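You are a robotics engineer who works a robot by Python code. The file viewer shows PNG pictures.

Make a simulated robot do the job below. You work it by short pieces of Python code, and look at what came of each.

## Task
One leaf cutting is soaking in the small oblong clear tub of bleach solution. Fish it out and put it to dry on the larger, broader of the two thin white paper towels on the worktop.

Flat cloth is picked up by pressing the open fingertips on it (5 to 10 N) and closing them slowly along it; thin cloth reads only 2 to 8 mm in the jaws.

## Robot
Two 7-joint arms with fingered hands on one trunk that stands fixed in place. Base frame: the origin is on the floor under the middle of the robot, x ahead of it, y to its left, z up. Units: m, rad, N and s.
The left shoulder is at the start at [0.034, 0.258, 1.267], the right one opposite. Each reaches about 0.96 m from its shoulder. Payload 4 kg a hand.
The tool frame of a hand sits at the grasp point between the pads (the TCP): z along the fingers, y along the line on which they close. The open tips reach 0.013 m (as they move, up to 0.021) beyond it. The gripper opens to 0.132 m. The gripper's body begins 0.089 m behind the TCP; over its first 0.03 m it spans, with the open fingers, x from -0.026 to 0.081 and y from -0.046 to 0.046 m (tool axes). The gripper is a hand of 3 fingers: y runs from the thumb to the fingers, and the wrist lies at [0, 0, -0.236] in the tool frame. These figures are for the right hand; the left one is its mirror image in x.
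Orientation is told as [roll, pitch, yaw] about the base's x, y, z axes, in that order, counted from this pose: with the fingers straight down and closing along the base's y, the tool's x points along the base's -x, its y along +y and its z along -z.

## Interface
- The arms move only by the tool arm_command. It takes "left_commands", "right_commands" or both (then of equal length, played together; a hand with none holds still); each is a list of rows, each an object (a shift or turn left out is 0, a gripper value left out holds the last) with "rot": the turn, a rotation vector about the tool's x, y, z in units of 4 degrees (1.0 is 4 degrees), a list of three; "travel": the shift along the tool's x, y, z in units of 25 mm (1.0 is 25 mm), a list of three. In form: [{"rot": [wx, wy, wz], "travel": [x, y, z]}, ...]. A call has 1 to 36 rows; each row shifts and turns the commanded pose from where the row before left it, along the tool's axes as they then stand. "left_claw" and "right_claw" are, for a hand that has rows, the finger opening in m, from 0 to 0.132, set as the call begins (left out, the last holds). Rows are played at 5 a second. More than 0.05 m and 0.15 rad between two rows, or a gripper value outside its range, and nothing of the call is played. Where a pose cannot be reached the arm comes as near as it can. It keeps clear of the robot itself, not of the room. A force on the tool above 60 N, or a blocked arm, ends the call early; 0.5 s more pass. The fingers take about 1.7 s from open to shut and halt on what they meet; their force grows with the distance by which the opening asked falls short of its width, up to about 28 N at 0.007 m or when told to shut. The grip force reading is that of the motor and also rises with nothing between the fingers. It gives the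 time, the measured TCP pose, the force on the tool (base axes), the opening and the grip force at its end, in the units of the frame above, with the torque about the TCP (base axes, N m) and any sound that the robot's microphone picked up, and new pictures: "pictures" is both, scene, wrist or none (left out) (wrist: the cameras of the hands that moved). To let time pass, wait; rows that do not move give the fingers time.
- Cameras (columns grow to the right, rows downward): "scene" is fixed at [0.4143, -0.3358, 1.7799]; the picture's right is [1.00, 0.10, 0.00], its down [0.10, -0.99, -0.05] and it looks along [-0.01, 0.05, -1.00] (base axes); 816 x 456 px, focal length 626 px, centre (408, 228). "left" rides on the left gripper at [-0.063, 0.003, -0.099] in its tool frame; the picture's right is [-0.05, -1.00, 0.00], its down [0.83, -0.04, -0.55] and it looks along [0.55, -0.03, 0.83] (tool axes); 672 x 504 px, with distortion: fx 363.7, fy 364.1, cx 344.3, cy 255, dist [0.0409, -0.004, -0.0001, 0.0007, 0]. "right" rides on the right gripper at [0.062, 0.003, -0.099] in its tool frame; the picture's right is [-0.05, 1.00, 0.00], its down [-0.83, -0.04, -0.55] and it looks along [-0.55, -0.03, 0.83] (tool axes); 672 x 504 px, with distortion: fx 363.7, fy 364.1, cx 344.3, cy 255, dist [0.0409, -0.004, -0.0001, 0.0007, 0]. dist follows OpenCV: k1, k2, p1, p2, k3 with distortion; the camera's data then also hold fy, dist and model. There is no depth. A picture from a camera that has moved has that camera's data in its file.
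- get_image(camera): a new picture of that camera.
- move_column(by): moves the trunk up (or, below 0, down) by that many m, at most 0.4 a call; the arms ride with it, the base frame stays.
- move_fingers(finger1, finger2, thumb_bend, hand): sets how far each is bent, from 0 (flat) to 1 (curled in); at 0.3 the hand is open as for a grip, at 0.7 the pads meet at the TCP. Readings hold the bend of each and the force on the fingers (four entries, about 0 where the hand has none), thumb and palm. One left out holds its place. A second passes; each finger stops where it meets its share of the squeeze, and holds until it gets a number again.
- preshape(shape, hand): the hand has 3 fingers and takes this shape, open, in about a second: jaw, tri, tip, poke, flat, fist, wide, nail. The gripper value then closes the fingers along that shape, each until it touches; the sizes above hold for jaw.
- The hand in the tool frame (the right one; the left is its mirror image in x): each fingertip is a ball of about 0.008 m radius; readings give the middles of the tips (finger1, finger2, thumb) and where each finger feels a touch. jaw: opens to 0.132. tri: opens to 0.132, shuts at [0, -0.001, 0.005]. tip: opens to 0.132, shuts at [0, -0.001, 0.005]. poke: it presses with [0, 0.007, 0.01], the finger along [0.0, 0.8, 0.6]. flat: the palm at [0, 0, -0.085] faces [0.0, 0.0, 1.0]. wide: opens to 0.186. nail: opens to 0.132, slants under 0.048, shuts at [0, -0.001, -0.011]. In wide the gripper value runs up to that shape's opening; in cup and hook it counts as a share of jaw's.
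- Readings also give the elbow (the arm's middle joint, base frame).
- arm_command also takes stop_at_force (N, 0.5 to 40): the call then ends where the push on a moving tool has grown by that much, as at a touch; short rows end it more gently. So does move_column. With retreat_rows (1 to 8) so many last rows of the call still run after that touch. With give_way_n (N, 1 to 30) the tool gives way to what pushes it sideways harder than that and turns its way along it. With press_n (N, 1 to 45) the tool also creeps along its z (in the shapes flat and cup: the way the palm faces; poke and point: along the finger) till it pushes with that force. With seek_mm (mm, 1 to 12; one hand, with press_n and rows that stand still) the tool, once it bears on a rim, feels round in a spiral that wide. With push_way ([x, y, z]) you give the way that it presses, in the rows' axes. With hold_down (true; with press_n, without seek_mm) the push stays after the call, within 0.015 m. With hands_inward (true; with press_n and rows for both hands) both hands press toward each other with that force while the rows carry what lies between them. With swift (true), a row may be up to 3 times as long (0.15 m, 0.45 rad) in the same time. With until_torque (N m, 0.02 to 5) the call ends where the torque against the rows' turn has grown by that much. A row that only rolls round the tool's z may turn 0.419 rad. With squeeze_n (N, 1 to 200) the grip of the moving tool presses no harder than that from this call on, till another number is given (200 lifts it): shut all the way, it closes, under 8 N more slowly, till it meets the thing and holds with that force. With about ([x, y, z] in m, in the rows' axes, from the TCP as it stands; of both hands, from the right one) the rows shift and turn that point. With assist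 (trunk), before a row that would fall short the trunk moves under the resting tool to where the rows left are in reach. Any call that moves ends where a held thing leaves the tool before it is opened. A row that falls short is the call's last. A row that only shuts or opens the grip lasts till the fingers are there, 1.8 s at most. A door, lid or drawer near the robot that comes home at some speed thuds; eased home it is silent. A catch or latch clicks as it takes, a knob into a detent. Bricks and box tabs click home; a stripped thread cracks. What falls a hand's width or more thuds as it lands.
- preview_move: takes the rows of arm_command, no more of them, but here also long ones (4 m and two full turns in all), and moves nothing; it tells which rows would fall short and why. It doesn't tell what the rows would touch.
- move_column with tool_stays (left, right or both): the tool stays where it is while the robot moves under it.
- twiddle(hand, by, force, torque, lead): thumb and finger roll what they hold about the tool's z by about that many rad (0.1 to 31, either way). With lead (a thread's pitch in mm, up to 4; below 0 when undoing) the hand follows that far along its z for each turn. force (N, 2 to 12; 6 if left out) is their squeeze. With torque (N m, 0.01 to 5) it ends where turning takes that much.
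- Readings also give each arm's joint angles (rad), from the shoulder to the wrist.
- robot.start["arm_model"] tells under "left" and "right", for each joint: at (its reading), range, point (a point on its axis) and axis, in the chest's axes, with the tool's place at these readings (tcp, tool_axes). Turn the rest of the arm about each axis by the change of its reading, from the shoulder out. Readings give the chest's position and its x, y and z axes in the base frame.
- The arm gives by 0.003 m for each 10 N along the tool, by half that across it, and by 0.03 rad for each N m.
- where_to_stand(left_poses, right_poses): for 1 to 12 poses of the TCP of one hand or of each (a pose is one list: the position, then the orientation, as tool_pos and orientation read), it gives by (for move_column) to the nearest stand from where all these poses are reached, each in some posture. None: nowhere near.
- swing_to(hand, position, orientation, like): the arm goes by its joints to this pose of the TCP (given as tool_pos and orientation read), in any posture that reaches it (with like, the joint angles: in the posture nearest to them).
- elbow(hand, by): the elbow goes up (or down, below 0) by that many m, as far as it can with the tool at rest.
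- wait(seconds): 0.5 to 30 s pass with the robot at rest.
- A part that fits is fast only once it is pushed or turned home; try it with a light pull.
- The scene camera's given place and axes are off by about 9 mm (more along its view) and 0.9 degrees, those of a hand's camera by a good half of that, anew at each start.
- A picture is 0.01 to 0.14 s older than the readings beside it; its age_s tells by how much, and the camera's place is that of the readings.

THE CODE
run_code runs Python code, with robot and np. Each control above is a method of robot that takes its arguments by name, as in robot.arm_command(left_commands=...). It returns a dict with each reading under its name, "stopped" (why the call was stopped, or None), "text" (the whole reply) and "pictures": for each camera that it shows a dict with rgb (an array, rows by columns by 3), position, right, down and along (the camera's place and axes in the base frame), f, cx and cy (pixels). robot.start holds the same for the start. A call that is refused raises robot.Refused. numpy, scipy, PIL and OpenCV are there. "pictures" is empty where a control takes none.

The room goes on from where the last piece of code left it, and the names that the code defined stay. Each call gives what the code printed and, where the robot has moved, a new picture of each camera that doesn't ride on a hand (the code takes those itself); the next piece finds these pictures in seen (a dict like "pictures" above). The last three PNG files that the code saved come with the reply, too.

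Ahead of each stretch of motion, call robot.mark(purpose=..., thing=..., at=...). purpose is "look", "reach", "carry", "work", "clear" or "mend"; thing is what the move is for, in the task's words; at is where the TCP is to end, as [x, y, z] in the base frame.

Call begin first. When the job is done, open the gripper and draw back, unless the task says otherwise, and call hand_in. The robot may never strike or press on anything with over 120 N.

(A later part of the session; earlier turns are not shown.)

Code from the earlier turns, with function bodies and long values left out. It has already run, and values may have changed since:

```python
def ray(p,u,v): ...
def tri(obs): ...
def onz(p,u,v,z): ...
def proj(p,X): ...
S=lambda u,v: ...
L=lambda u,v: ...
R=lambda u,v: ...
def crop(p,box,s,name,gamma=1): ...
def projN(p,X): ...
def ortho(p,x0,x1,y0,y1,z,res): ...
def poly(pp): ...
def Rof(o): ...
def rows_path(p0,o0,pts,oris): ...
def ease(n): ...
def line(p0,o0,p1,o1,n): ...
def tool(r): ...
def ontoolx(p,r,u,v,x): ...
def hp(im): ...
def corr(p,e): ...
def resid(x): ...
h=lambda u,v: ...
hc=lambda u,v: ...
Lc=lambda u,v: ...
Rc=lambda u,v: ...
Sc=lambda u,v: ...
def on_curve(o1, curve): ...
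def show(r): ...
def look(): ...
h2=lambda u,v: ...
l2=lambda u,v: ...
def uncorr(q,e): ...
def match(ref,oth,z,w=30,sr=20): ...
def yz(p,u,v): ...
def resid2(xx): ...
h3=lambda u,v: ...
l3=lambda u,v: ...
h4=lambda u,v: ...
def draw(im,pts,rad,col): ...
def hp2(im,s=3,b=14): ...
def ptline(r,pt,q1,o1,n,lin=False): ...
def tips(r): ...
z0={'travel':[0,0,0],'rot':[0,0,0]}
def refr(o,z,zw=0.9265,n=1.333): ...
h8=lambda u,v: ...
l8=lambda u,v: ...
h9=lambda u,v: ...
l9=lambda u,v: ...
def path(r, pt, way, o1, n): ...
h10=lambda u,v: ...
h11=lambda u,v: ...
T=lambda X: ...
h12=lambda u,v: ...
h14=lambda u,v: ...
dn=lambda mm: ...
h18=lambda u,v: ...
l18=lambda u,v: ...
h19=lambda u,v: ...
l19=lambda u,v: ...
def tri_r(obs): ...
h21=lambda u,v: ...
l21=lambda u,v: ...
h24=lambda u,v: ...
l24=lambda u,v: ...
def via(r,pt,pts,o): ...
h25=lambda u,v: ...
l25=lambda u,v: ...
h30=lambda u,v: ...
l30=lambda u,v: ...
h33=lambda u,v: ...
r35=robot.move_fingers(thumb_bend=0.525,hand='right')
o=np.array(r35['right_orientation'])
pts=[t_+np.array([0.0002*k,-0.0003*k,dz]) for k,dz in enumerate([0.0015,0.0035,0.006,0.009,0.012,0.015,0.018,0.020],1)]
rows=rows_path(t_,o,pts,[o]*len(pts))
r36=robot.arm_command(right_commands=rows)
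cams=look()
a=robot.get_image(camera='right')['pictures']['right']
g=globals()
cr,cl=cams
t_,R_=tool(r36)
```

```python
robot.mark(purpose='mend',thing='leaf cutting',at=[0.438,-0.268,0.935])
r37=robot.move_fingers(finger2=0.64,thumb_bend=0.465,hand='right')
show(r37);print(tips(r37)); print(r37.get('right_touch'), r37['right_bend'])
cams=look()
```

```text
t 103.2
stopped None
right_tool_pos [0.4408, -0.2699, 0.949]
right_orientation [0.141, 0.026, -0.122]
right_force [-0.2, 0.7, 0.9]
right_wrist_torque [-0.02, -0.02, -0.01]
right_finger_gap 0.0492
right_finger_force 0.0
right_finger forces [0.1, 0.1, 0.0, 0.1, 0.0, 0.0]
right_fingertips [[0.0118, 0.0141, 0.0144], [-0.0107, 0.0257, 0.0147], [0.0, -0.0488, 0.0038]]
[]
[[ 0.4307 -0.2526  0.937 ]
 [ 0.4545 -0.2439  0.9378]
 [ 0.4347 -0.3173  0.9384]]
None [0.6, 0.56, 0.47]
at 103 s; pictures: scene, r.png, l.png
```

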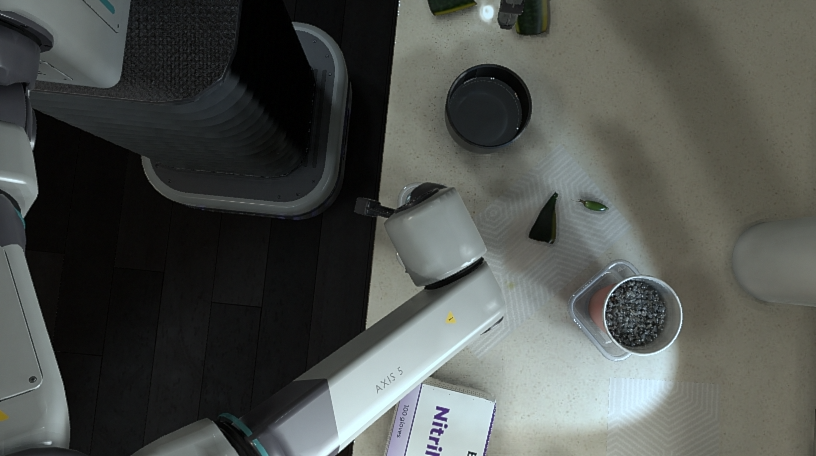

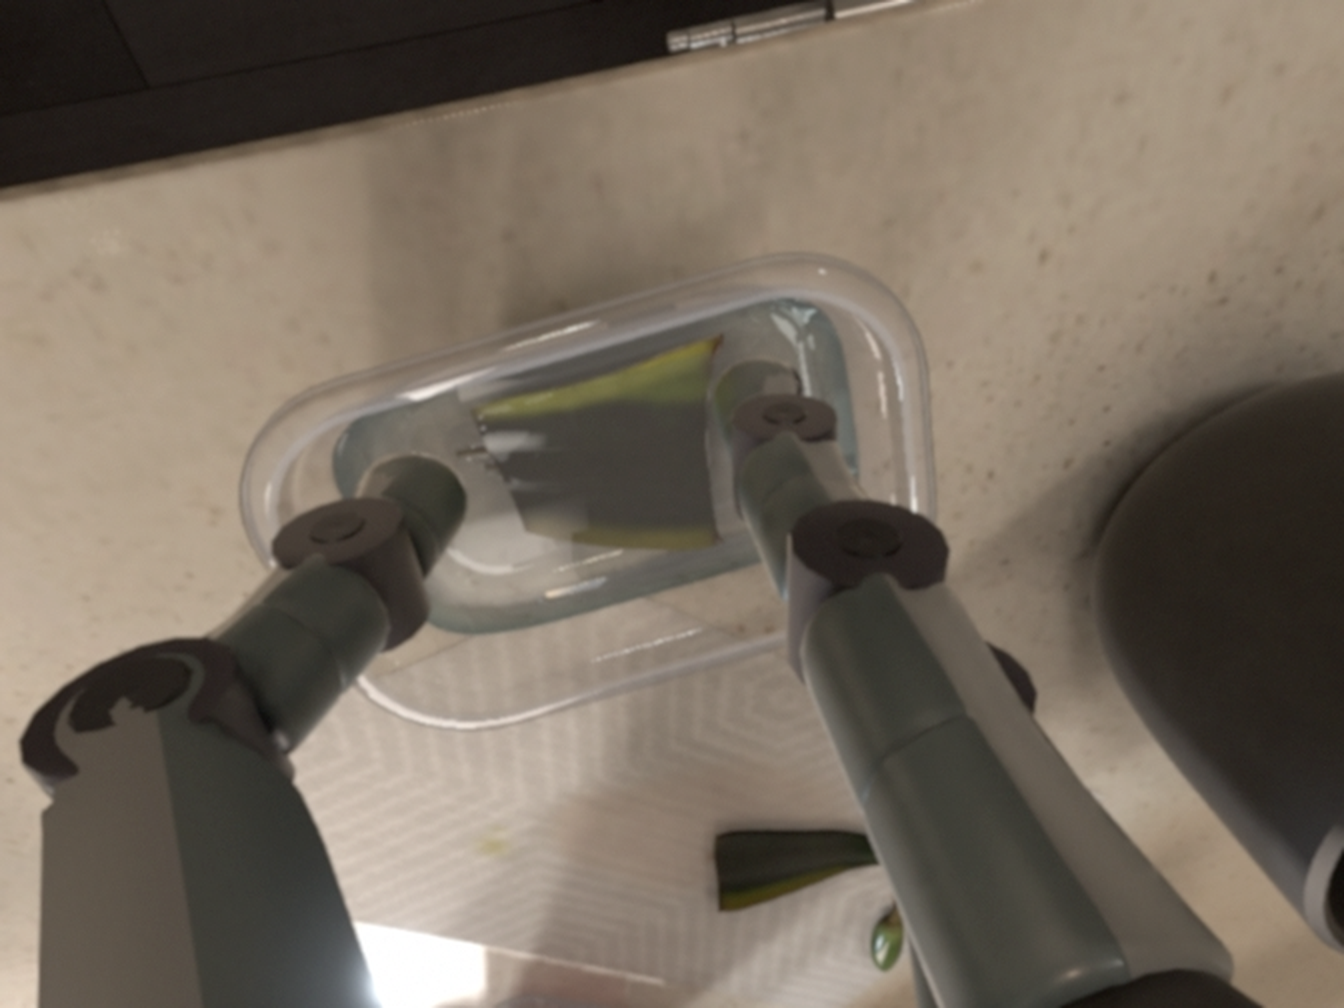

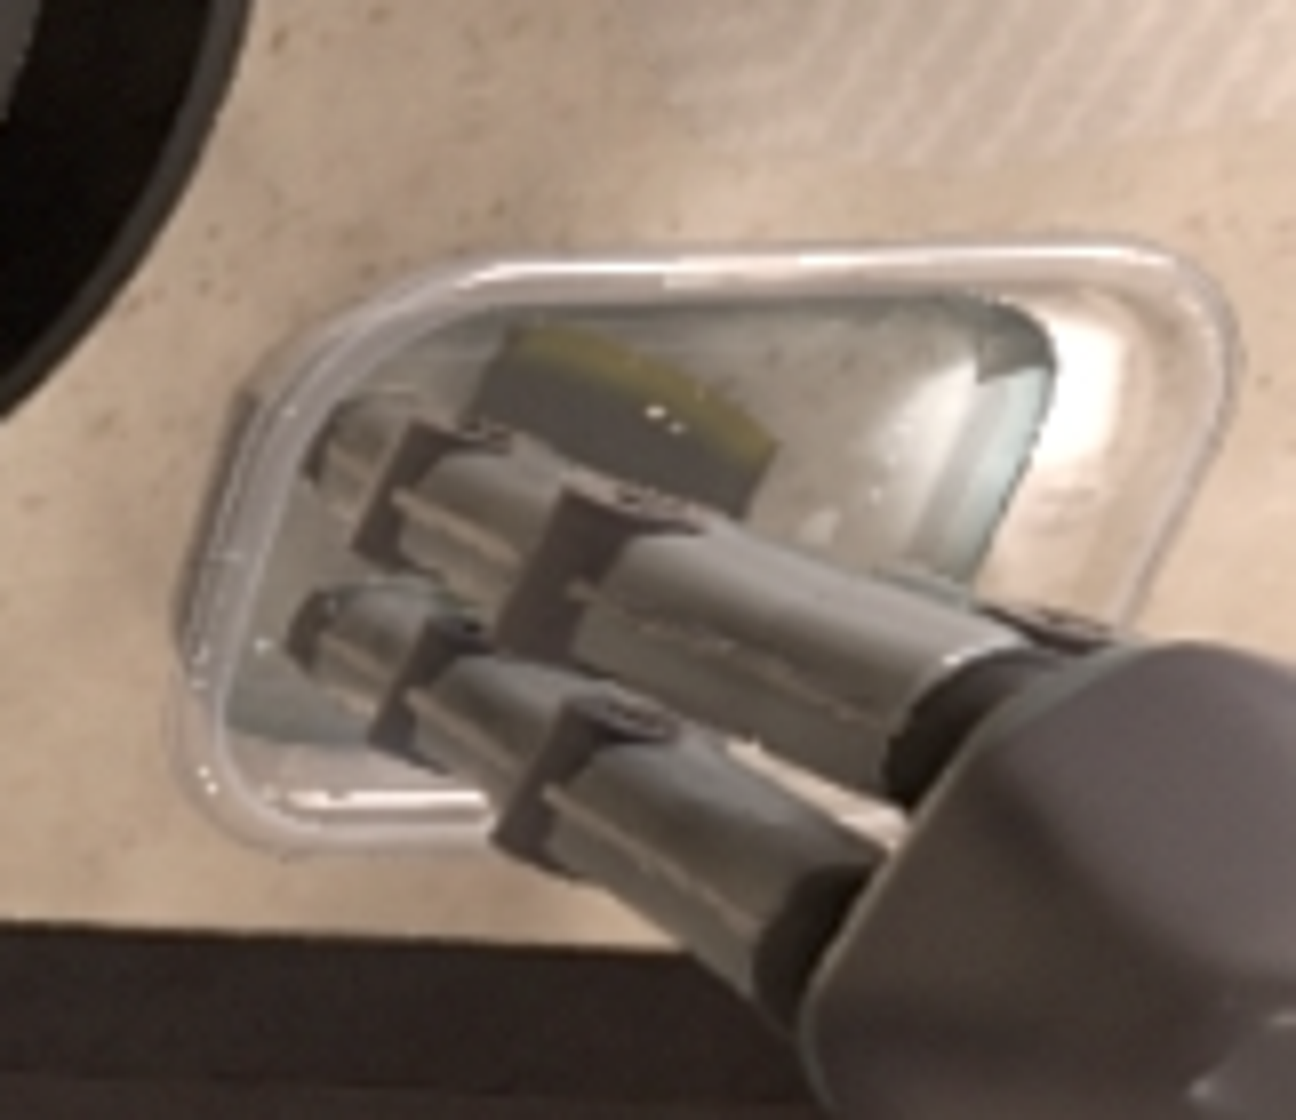

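```python
TH=np.array([0.0,-0.0488,0.0038]);F1=np.array([0.0118,0.0141,0.0144])
from scipy.optimize import brentq
def solve_o(pitch,yaw,dz):
    f=lambda rl:(Rof([rl,pitch,yaw])@(F1-TH))[2]+dz
    return np.array([brentq(f,-0.3,0.5),pitch,yaw])
oH=solve_o(np.radians(2.5),np.radians(-15),0.0015)
q=np.array([0.4257,-0.3153,0.9238])
tcp=q-Rof(oH)@TH
print(np.degrees(oH),tcp,[tcp+Rof(oH)@np.array(f) for f in r37['right_fingertips']])
rows=ptline(r37,TH,q+[0,0,0.006],oH,7)
r38=robot.arm_command(right_commands=rows,stop_at_force=4)
show(r38);print(tips(r38)); print(r38.get('right_touch'), r38['right_bend'])
cams=look()
```

```text
[  7.754   2.5   -15.   ] [ 0.4385 -0.2692  0.9341] [array([ 0.4307, -0.2506,  0.9223]), array([ 0.4555, -0.2453,  0.9226]), array([ 0.4257, -0.3153,  0.9238])]
t 105.0
stopped None
right_tool_pos [0.4392, -0.2689, 0.9404]
right_orientation [0.133, 0.044, -0.256]
right_force [1.2, 0.5, 2.5]
right_wrist_torque [-0.06, 0.02, 0.03]
right_finger_gap 0.0498
right_finger_force 4.2
right_finger forces [0.0, 3.4, 0.1, 0.1, 4.5, 0.1]
right_fingertips [[0.0118, 0.0141, 0.0144], [-0.0117, 0.0309, 0.0128], [-0.0007, -0.0499, 0.0041]]
["right joints allow a turn about the tool's z of: [0.873, -5.411]"]
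[[ 0.4313 -0.2504  0.9285]
 [ 0.4583 -0.2405  0.9313]
 [ 0.427  -0.3163  0.9297]]
[None, [-0.0115, 0.0452, -0.0015], [0.0048, -0.0569, 0.005]] [0.6, 0.54, 0.47]
at 105 s; pictures: scene, r.png, l.png
```

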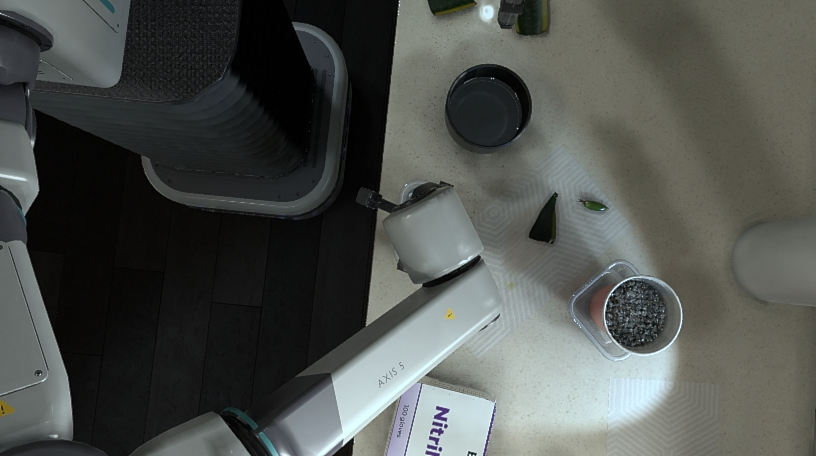

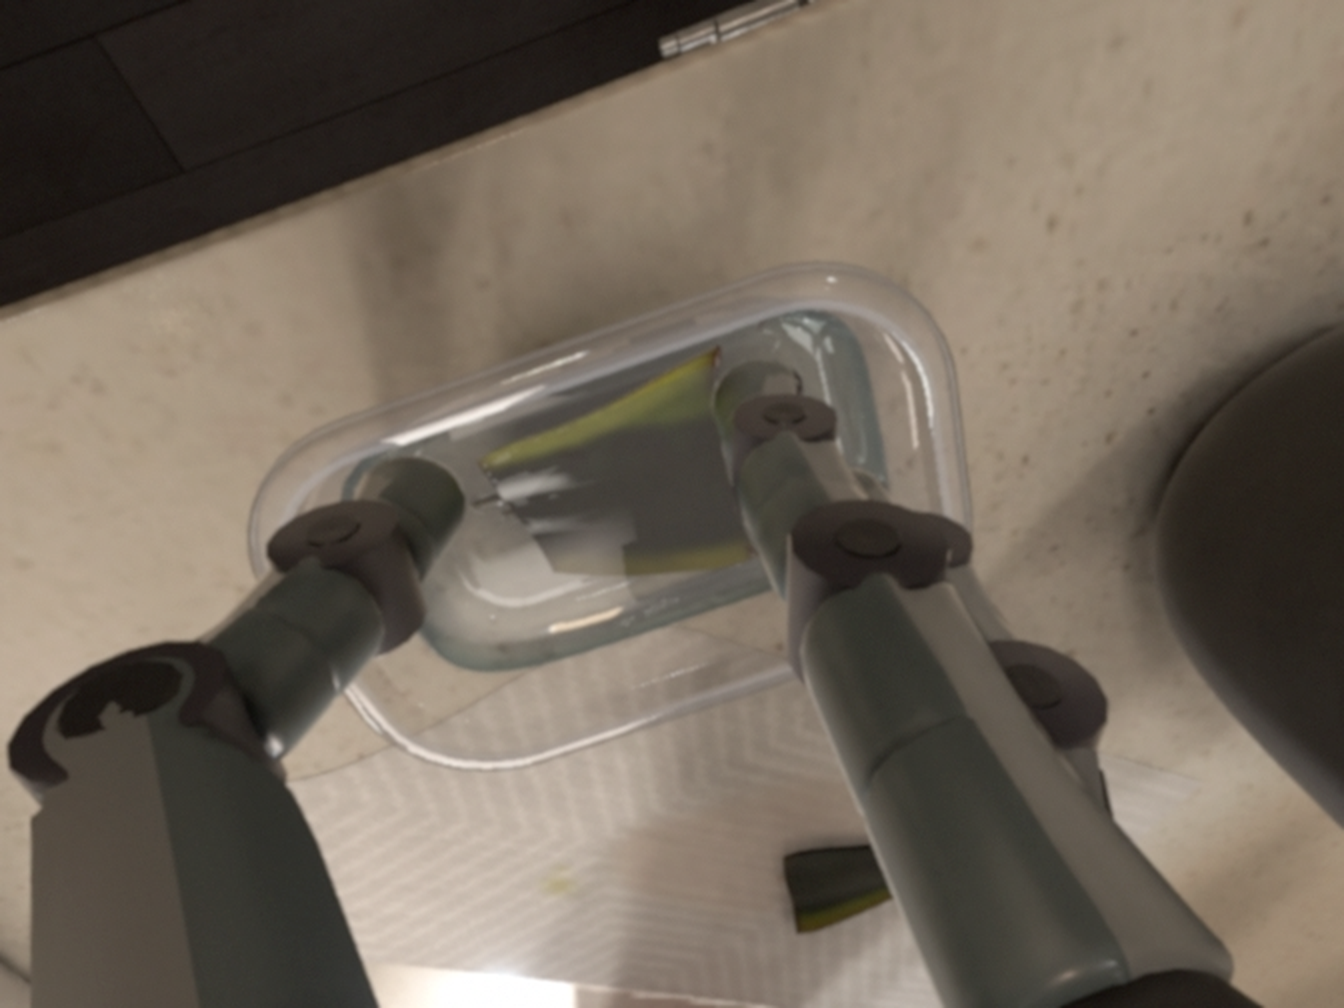

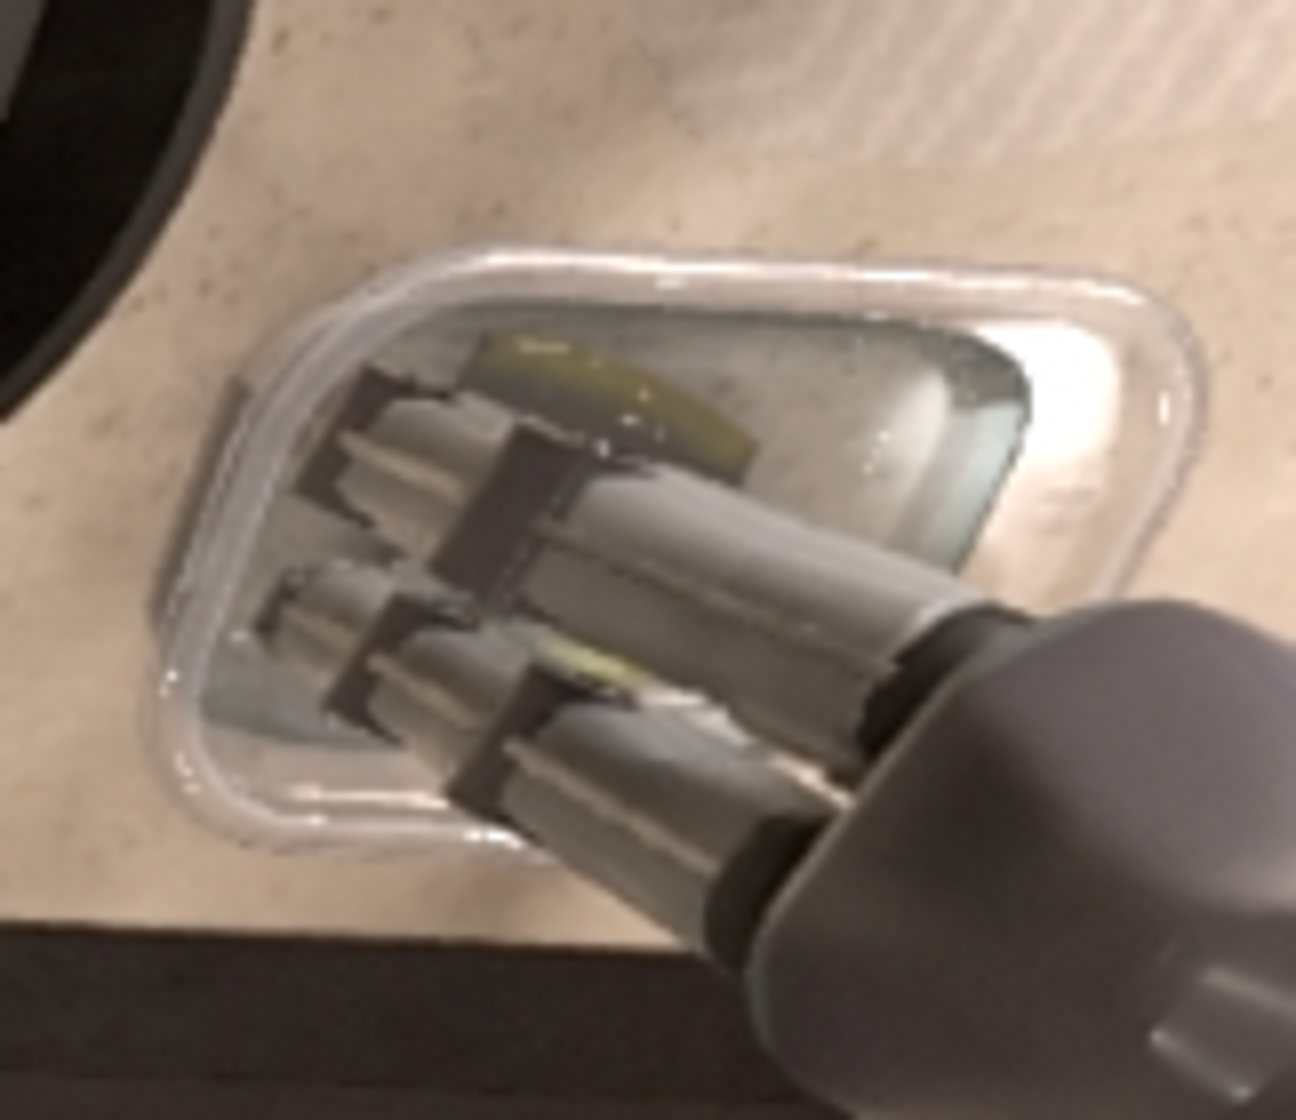

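```python
r39=robot.move_fingers(finger2=0.78,hand='right')
show(r39);print(tips(r39)); print(r39.get('right_touch'), r39['right_bend'])
cams=look()
```

```text
t 105.9
stopped None
right_tool_pos [0.4383, -0.2686, 0.9398]
right_orientation [0.133, 0.045, -0.257]
right_force [0.4, 0.1, -0.6]
right_wrist_torque [-0.04, -0.01, -0.01]
right_finger_gap 0.0504
right_finger_force 0.3
right_finger forces [0.0, 0.4, 0.0, 0.0, 0.6, 0.0]
right_fingertips [[0.0118, 0.0141, 0.0144], [-0.0123, 0.0277, 0.0123], [0.0001, -0.0498, 0.0041]]
[]
[[ 0.4304 -0.2501  0.9279]
 [ 0.4572 -0.2435  0.9307]
 [ 0.4253 -0.3157  0.9291]]
[None, [-0.0117, 0.0434, -0.002], [0.0004, -0.0623, -0.0165]] [0.6, 0.56, 0.46]
at 106 s; pictures: scene, r.png, l.png
```

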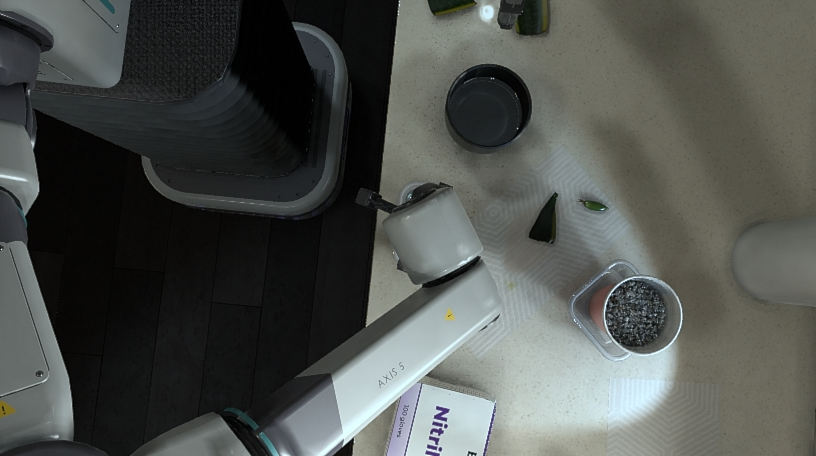

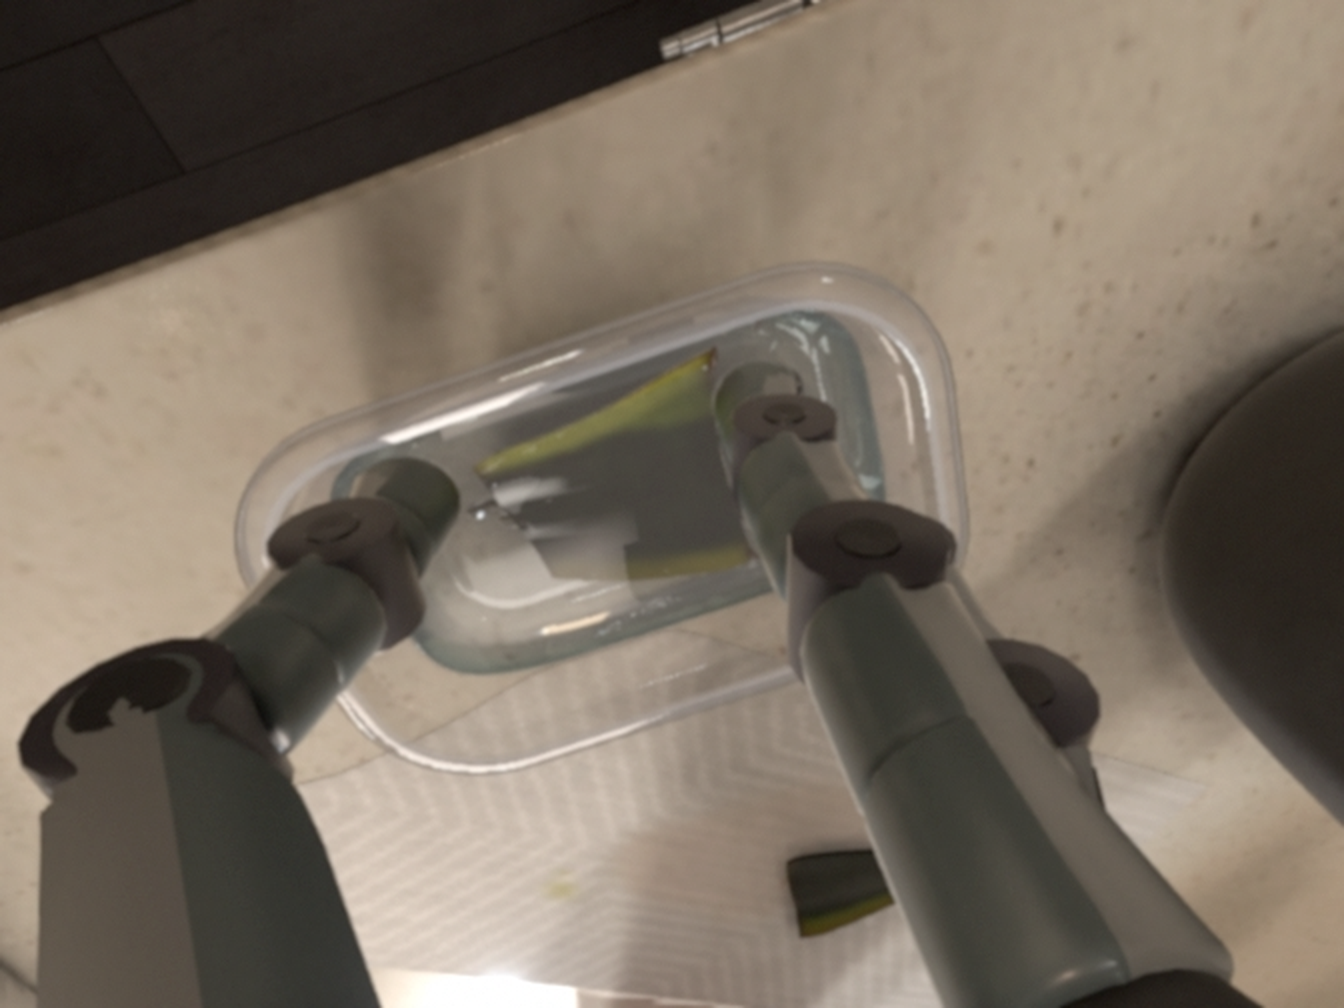

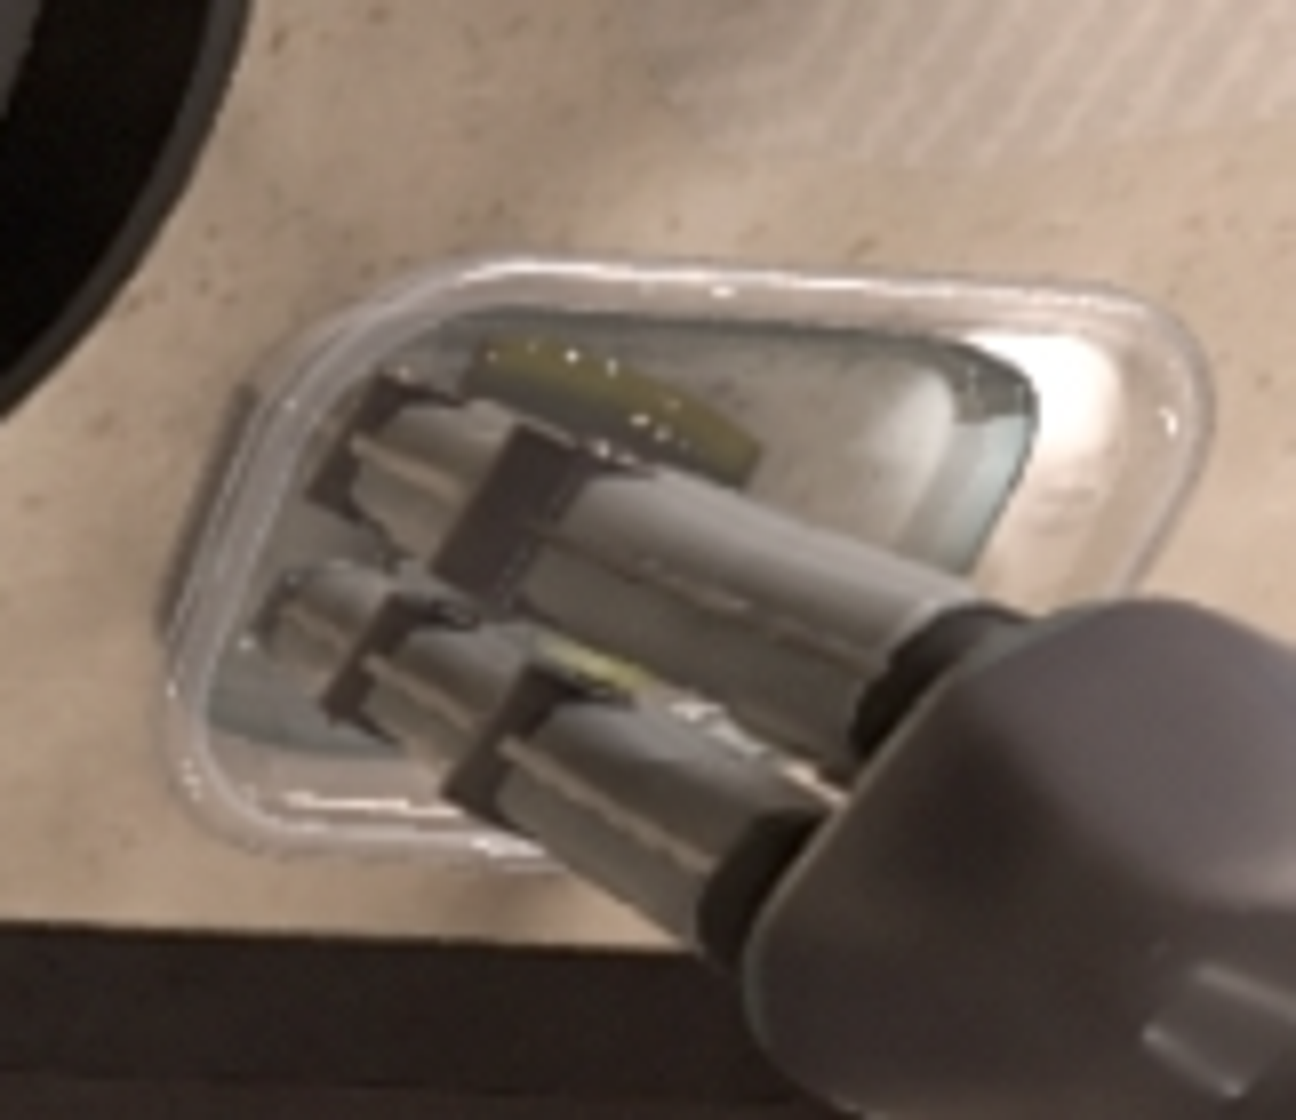

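```python
r40=robot.wait(seconds=2.0)
show(r40);print(tips(r40)); print(r40.get('right_touch'), r40['right_bend'])
cams=look()
```

```text
t 107.9
stopped None
right_tool_pos [0.4383, -0.2687, 0.9399]
right_orientation [0.133, 0.045, -0.257]
right_force [0.2, 0.3, 0.8]
right_wrist_torque [0.04, -0.05, 0.04]
right_finger_gap 0.0496
right_finger_force 0.1
right_finger forces [0.0, 0.4, 0.0, 0.0, 0.1, 0.0]
right_fingertips [[0.0118, 0.0141, 0.0144], [-0.0125, 0.0265, 0.0109], [0.0003, -0.0494, 0.0051]]
[]
[[ 0.4304 -0.2502  0.928 ]
 [ 0.4571 -0.245   0.9321]
 [ 0.4252 -0.3152  0.9283]]
None [0.6, 0.57, 0.47]
at 108 s; pictures: scene, r.png, l.png
```

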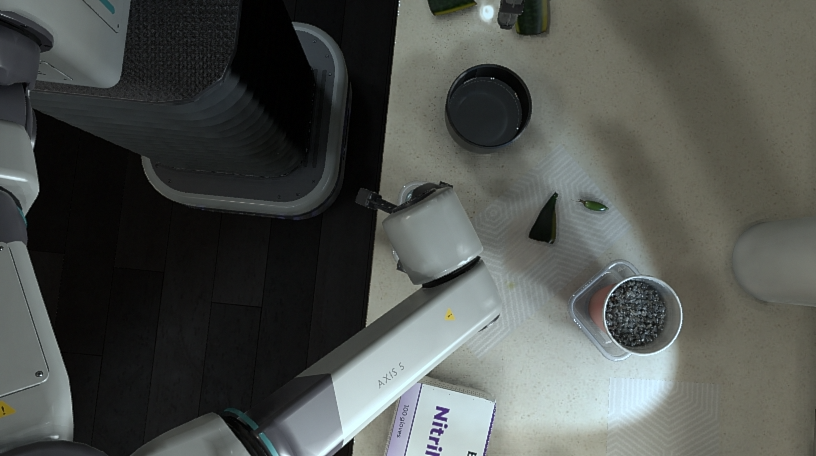

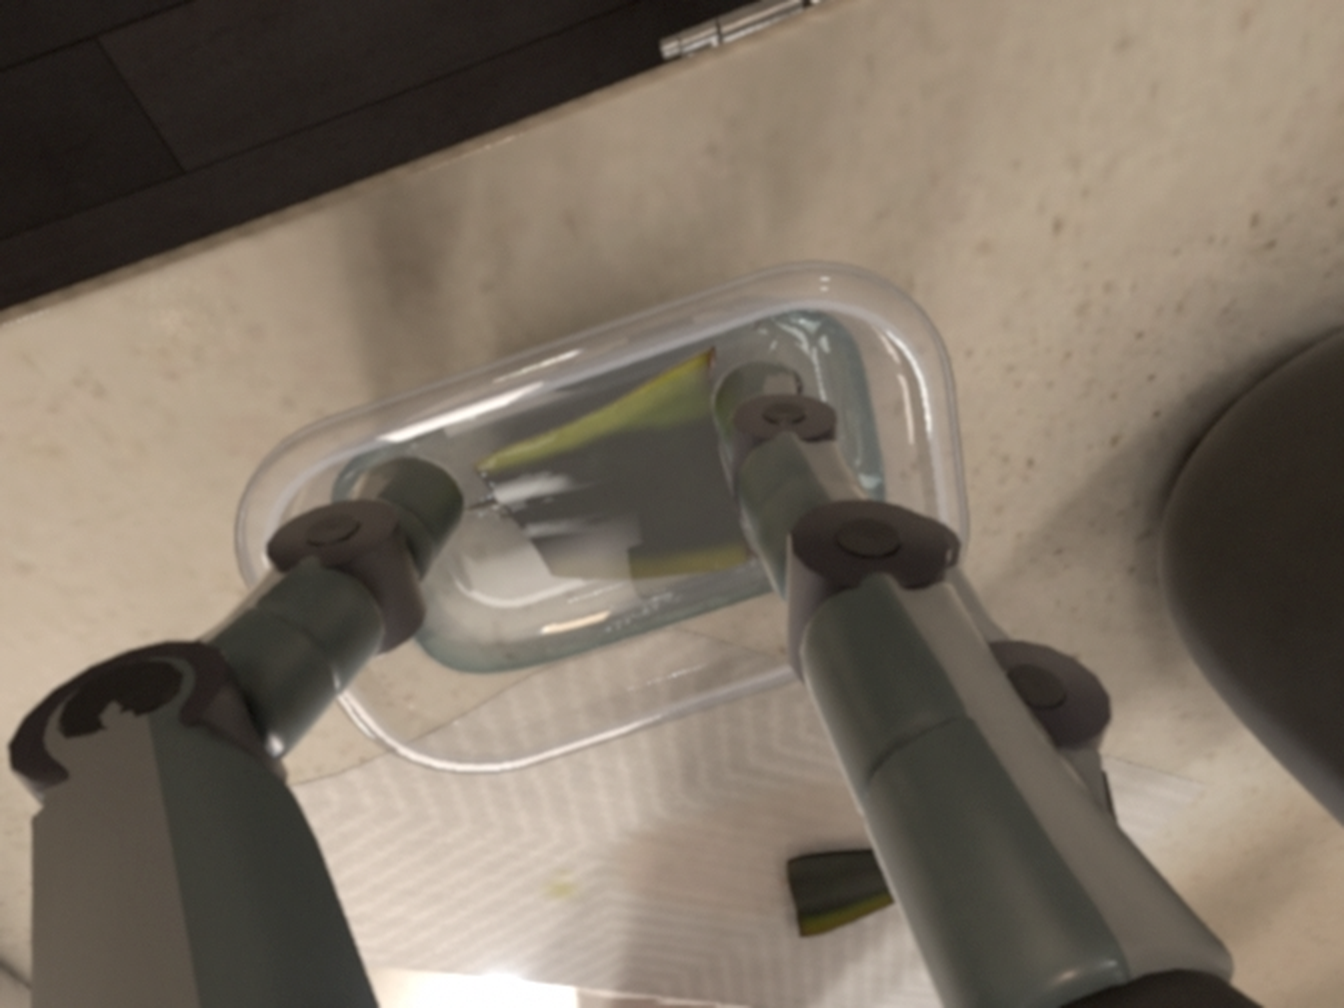

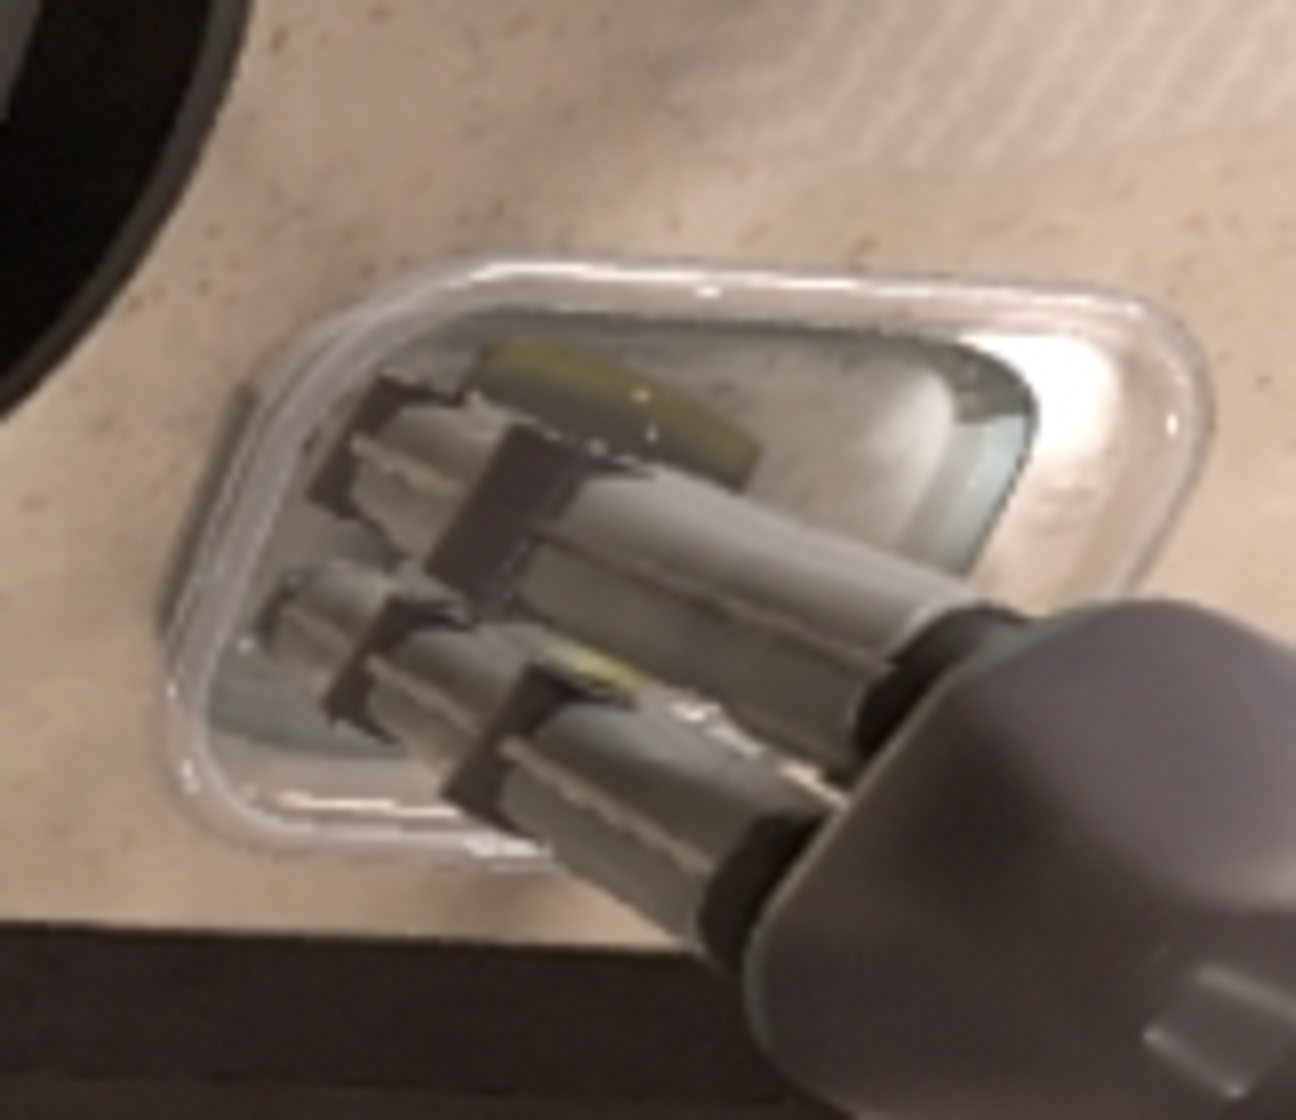

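```python
t_,R_=tool(r40);o=np.array(r40['right_orientation'])
pts=[t_+np.array([0,0,dz]) for dz in [0.004,0.008,0.010]]
r41=robot.arm_command(right_commands=rows_path(t_,o,pts,[o]*3)+[z0,z0],squeeze_n=200)
show(r41);print(tips(r41)); print(r41.get('right_touch'), r41['right_bend'])
cams=look()
```

```text
t 109.0
stopped None
right_tool_pos [0.4367, -0.2695, 0.9494]
right_orientation [0.133, 0.045, -0.257]
right_force [0.0, -0.4, 0.2]
right_wrist_torque [-0.02, -0.02, -0.03]
right_finger_gap 0.0496
right_finger_force 0.0
right_finger forces [0.0, 0.0, 0.1, 0.0, 0.0, 0.0]
right_fingertips [[0.0118, 0.0141, 0.0144], [-0.0112, 0.0264, 0.0104], [0.0003, -0.0494, 0.0051]]
["right joints allow a turn about the tool's z of: [0.873, -5.411]"]
[[ 0.4288 -0.251   0.9375]
 [ 0.4542 -0.2456  0.9421]
 [ 0.4236 -0.316   0.9378]]
None [0.6, 0.57, 0.47]
at 109 s; pictures: scene, r.png, l.png
```

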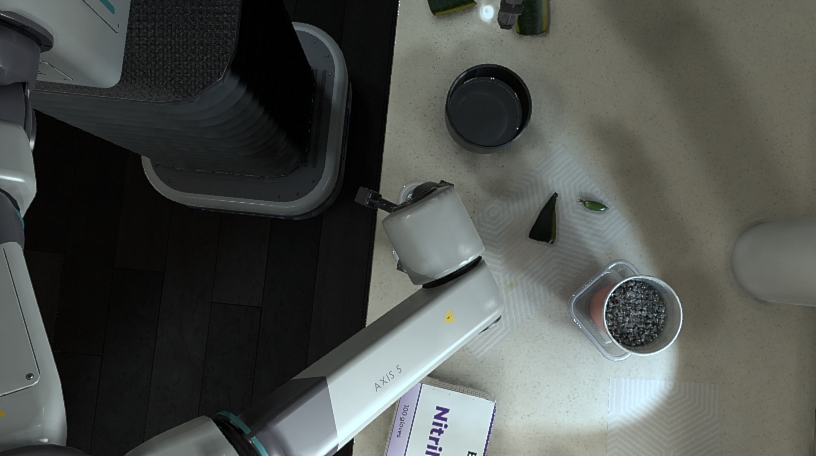

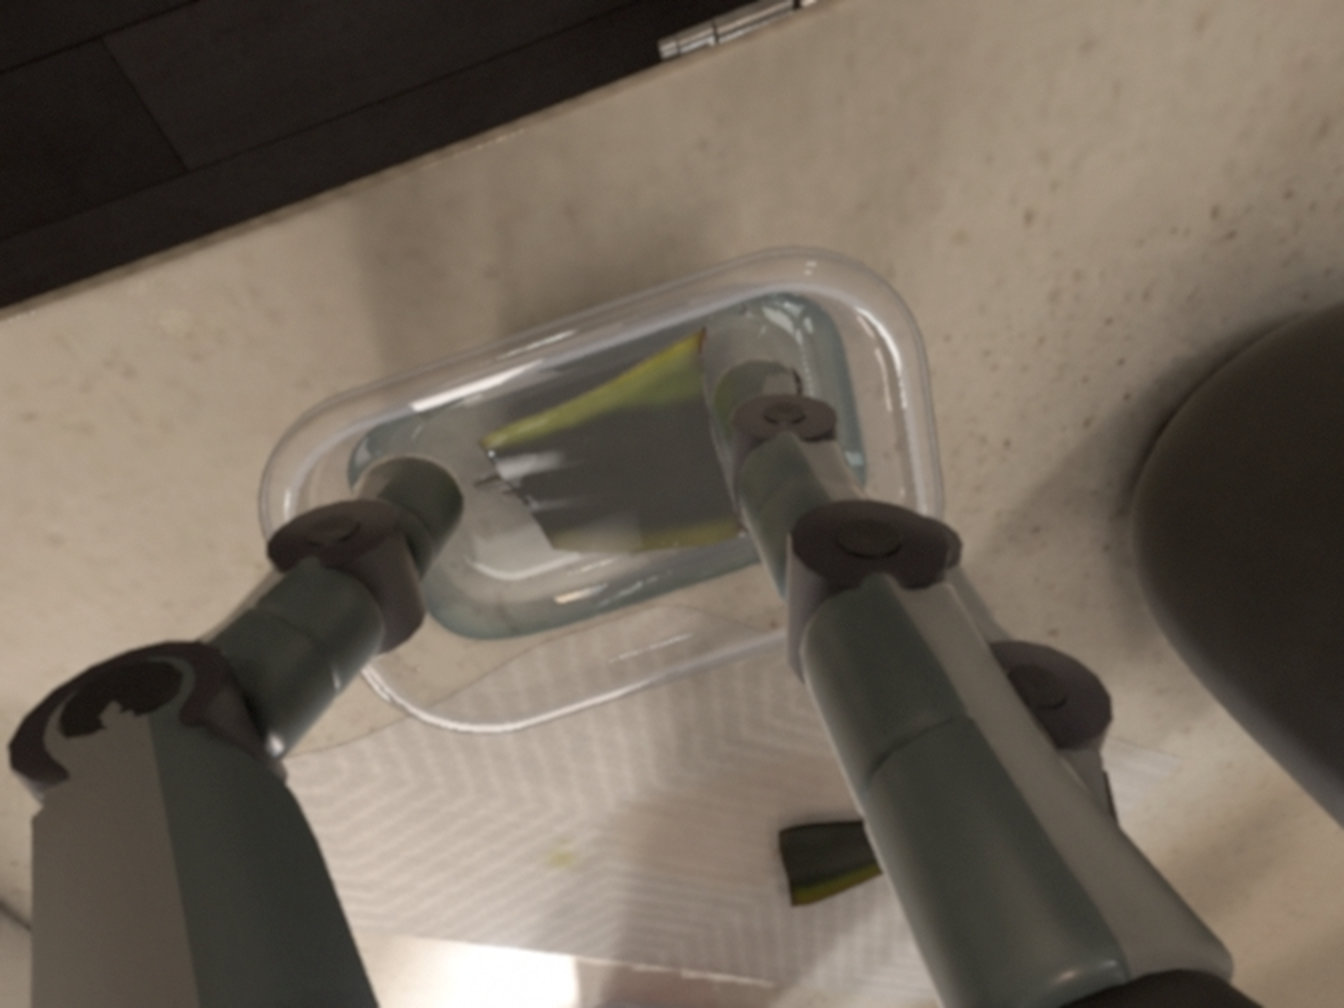

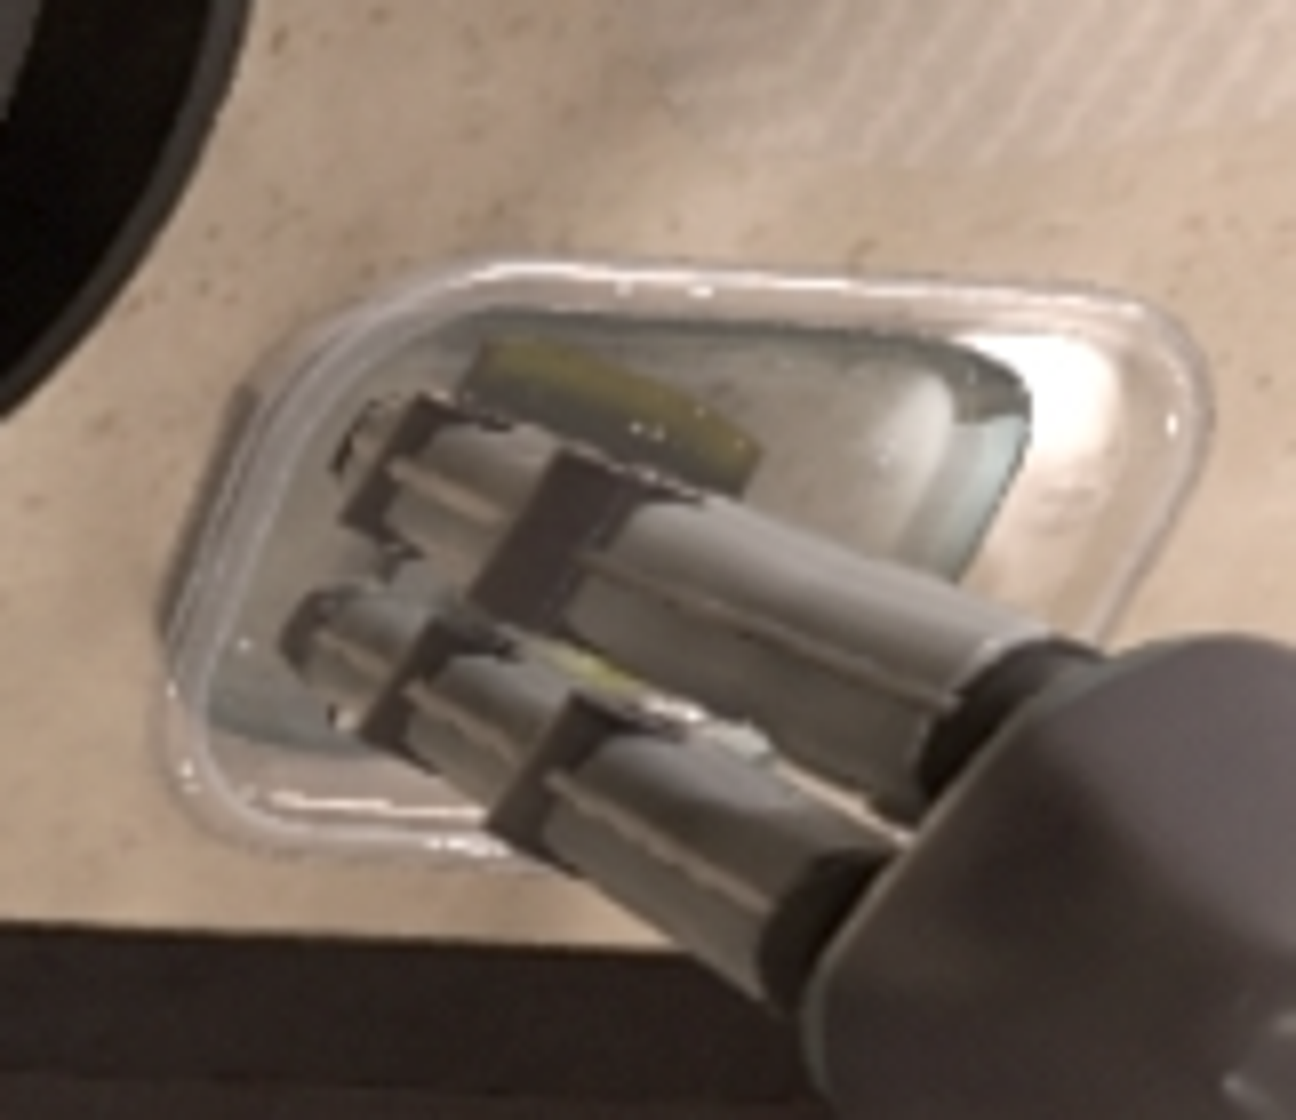

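```python
r42=robot.move_fingers(finger2=0.74,hand='right')
show(r42);print(tips(r42)); print(r42.get('right_touch'), r42['right_bend'])
cams=look()
cr,cl=cams
for n,(u,v),z in [('BL',(481,441),0.921),('TL',(705,329),0.927),('BR',(553,547),0.916),('TR',(742,535),0.917),('wide up',(702,362),0.923),('wide 2',(706,395),0.9205),('wide mid',(715,430),0.919)]:
    print(n,refr((cr,u/2,v/2),z))
a=robot.get_image(camera='right')['pictures']['right']
crop(a,(200,140,440,320),5,'d.png',0.8)
```

```text
t 109.9
stopped None
right_tool_pos [0.4367, -0.2696, 0.9493]
right_orientation [0.133, 0.045, -0.257]
right_force [0.3, 0.1, 0.3]
right_wrist_torque [0.03, 0.01, -0.01]
right_finger_gap 0.0496
right_finger_force 0.1
right_finger forces [0.0, 0.0, 0.1, 0.0, 0.0, 0.0]
right_fingertips [[0.0118, 0.0141, 0.0144], [-0.0123, 0.0004, 0.0007], [0.0003, -0.0494, 0.0051]]
[]
[[ 0.4288 -0.2511  0.9374]
 [ 0.4487 -0.2722  0.9481]
 [ 0.4236 -0.3161  0.9377]]
None [0.6, 0.74, 0.47]
BL [ 0.4256 -0.3058  0.921 ]
TL [ 0.4185 -0.2574  0.927 ]
BR [ 0.4558 -0.3038  0.916 ]
TR [ 0.469  -0.2633  0.917 ]
wide up [ 0.4254 -0.2597  0.923 ]
wide 2 [ 0.4328 -0.261   0.9205]
wide mid [ 0.4412 -0.2615  0.919 ]
at 110 s; pictures: scene, r.png, l.png, d.png
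```

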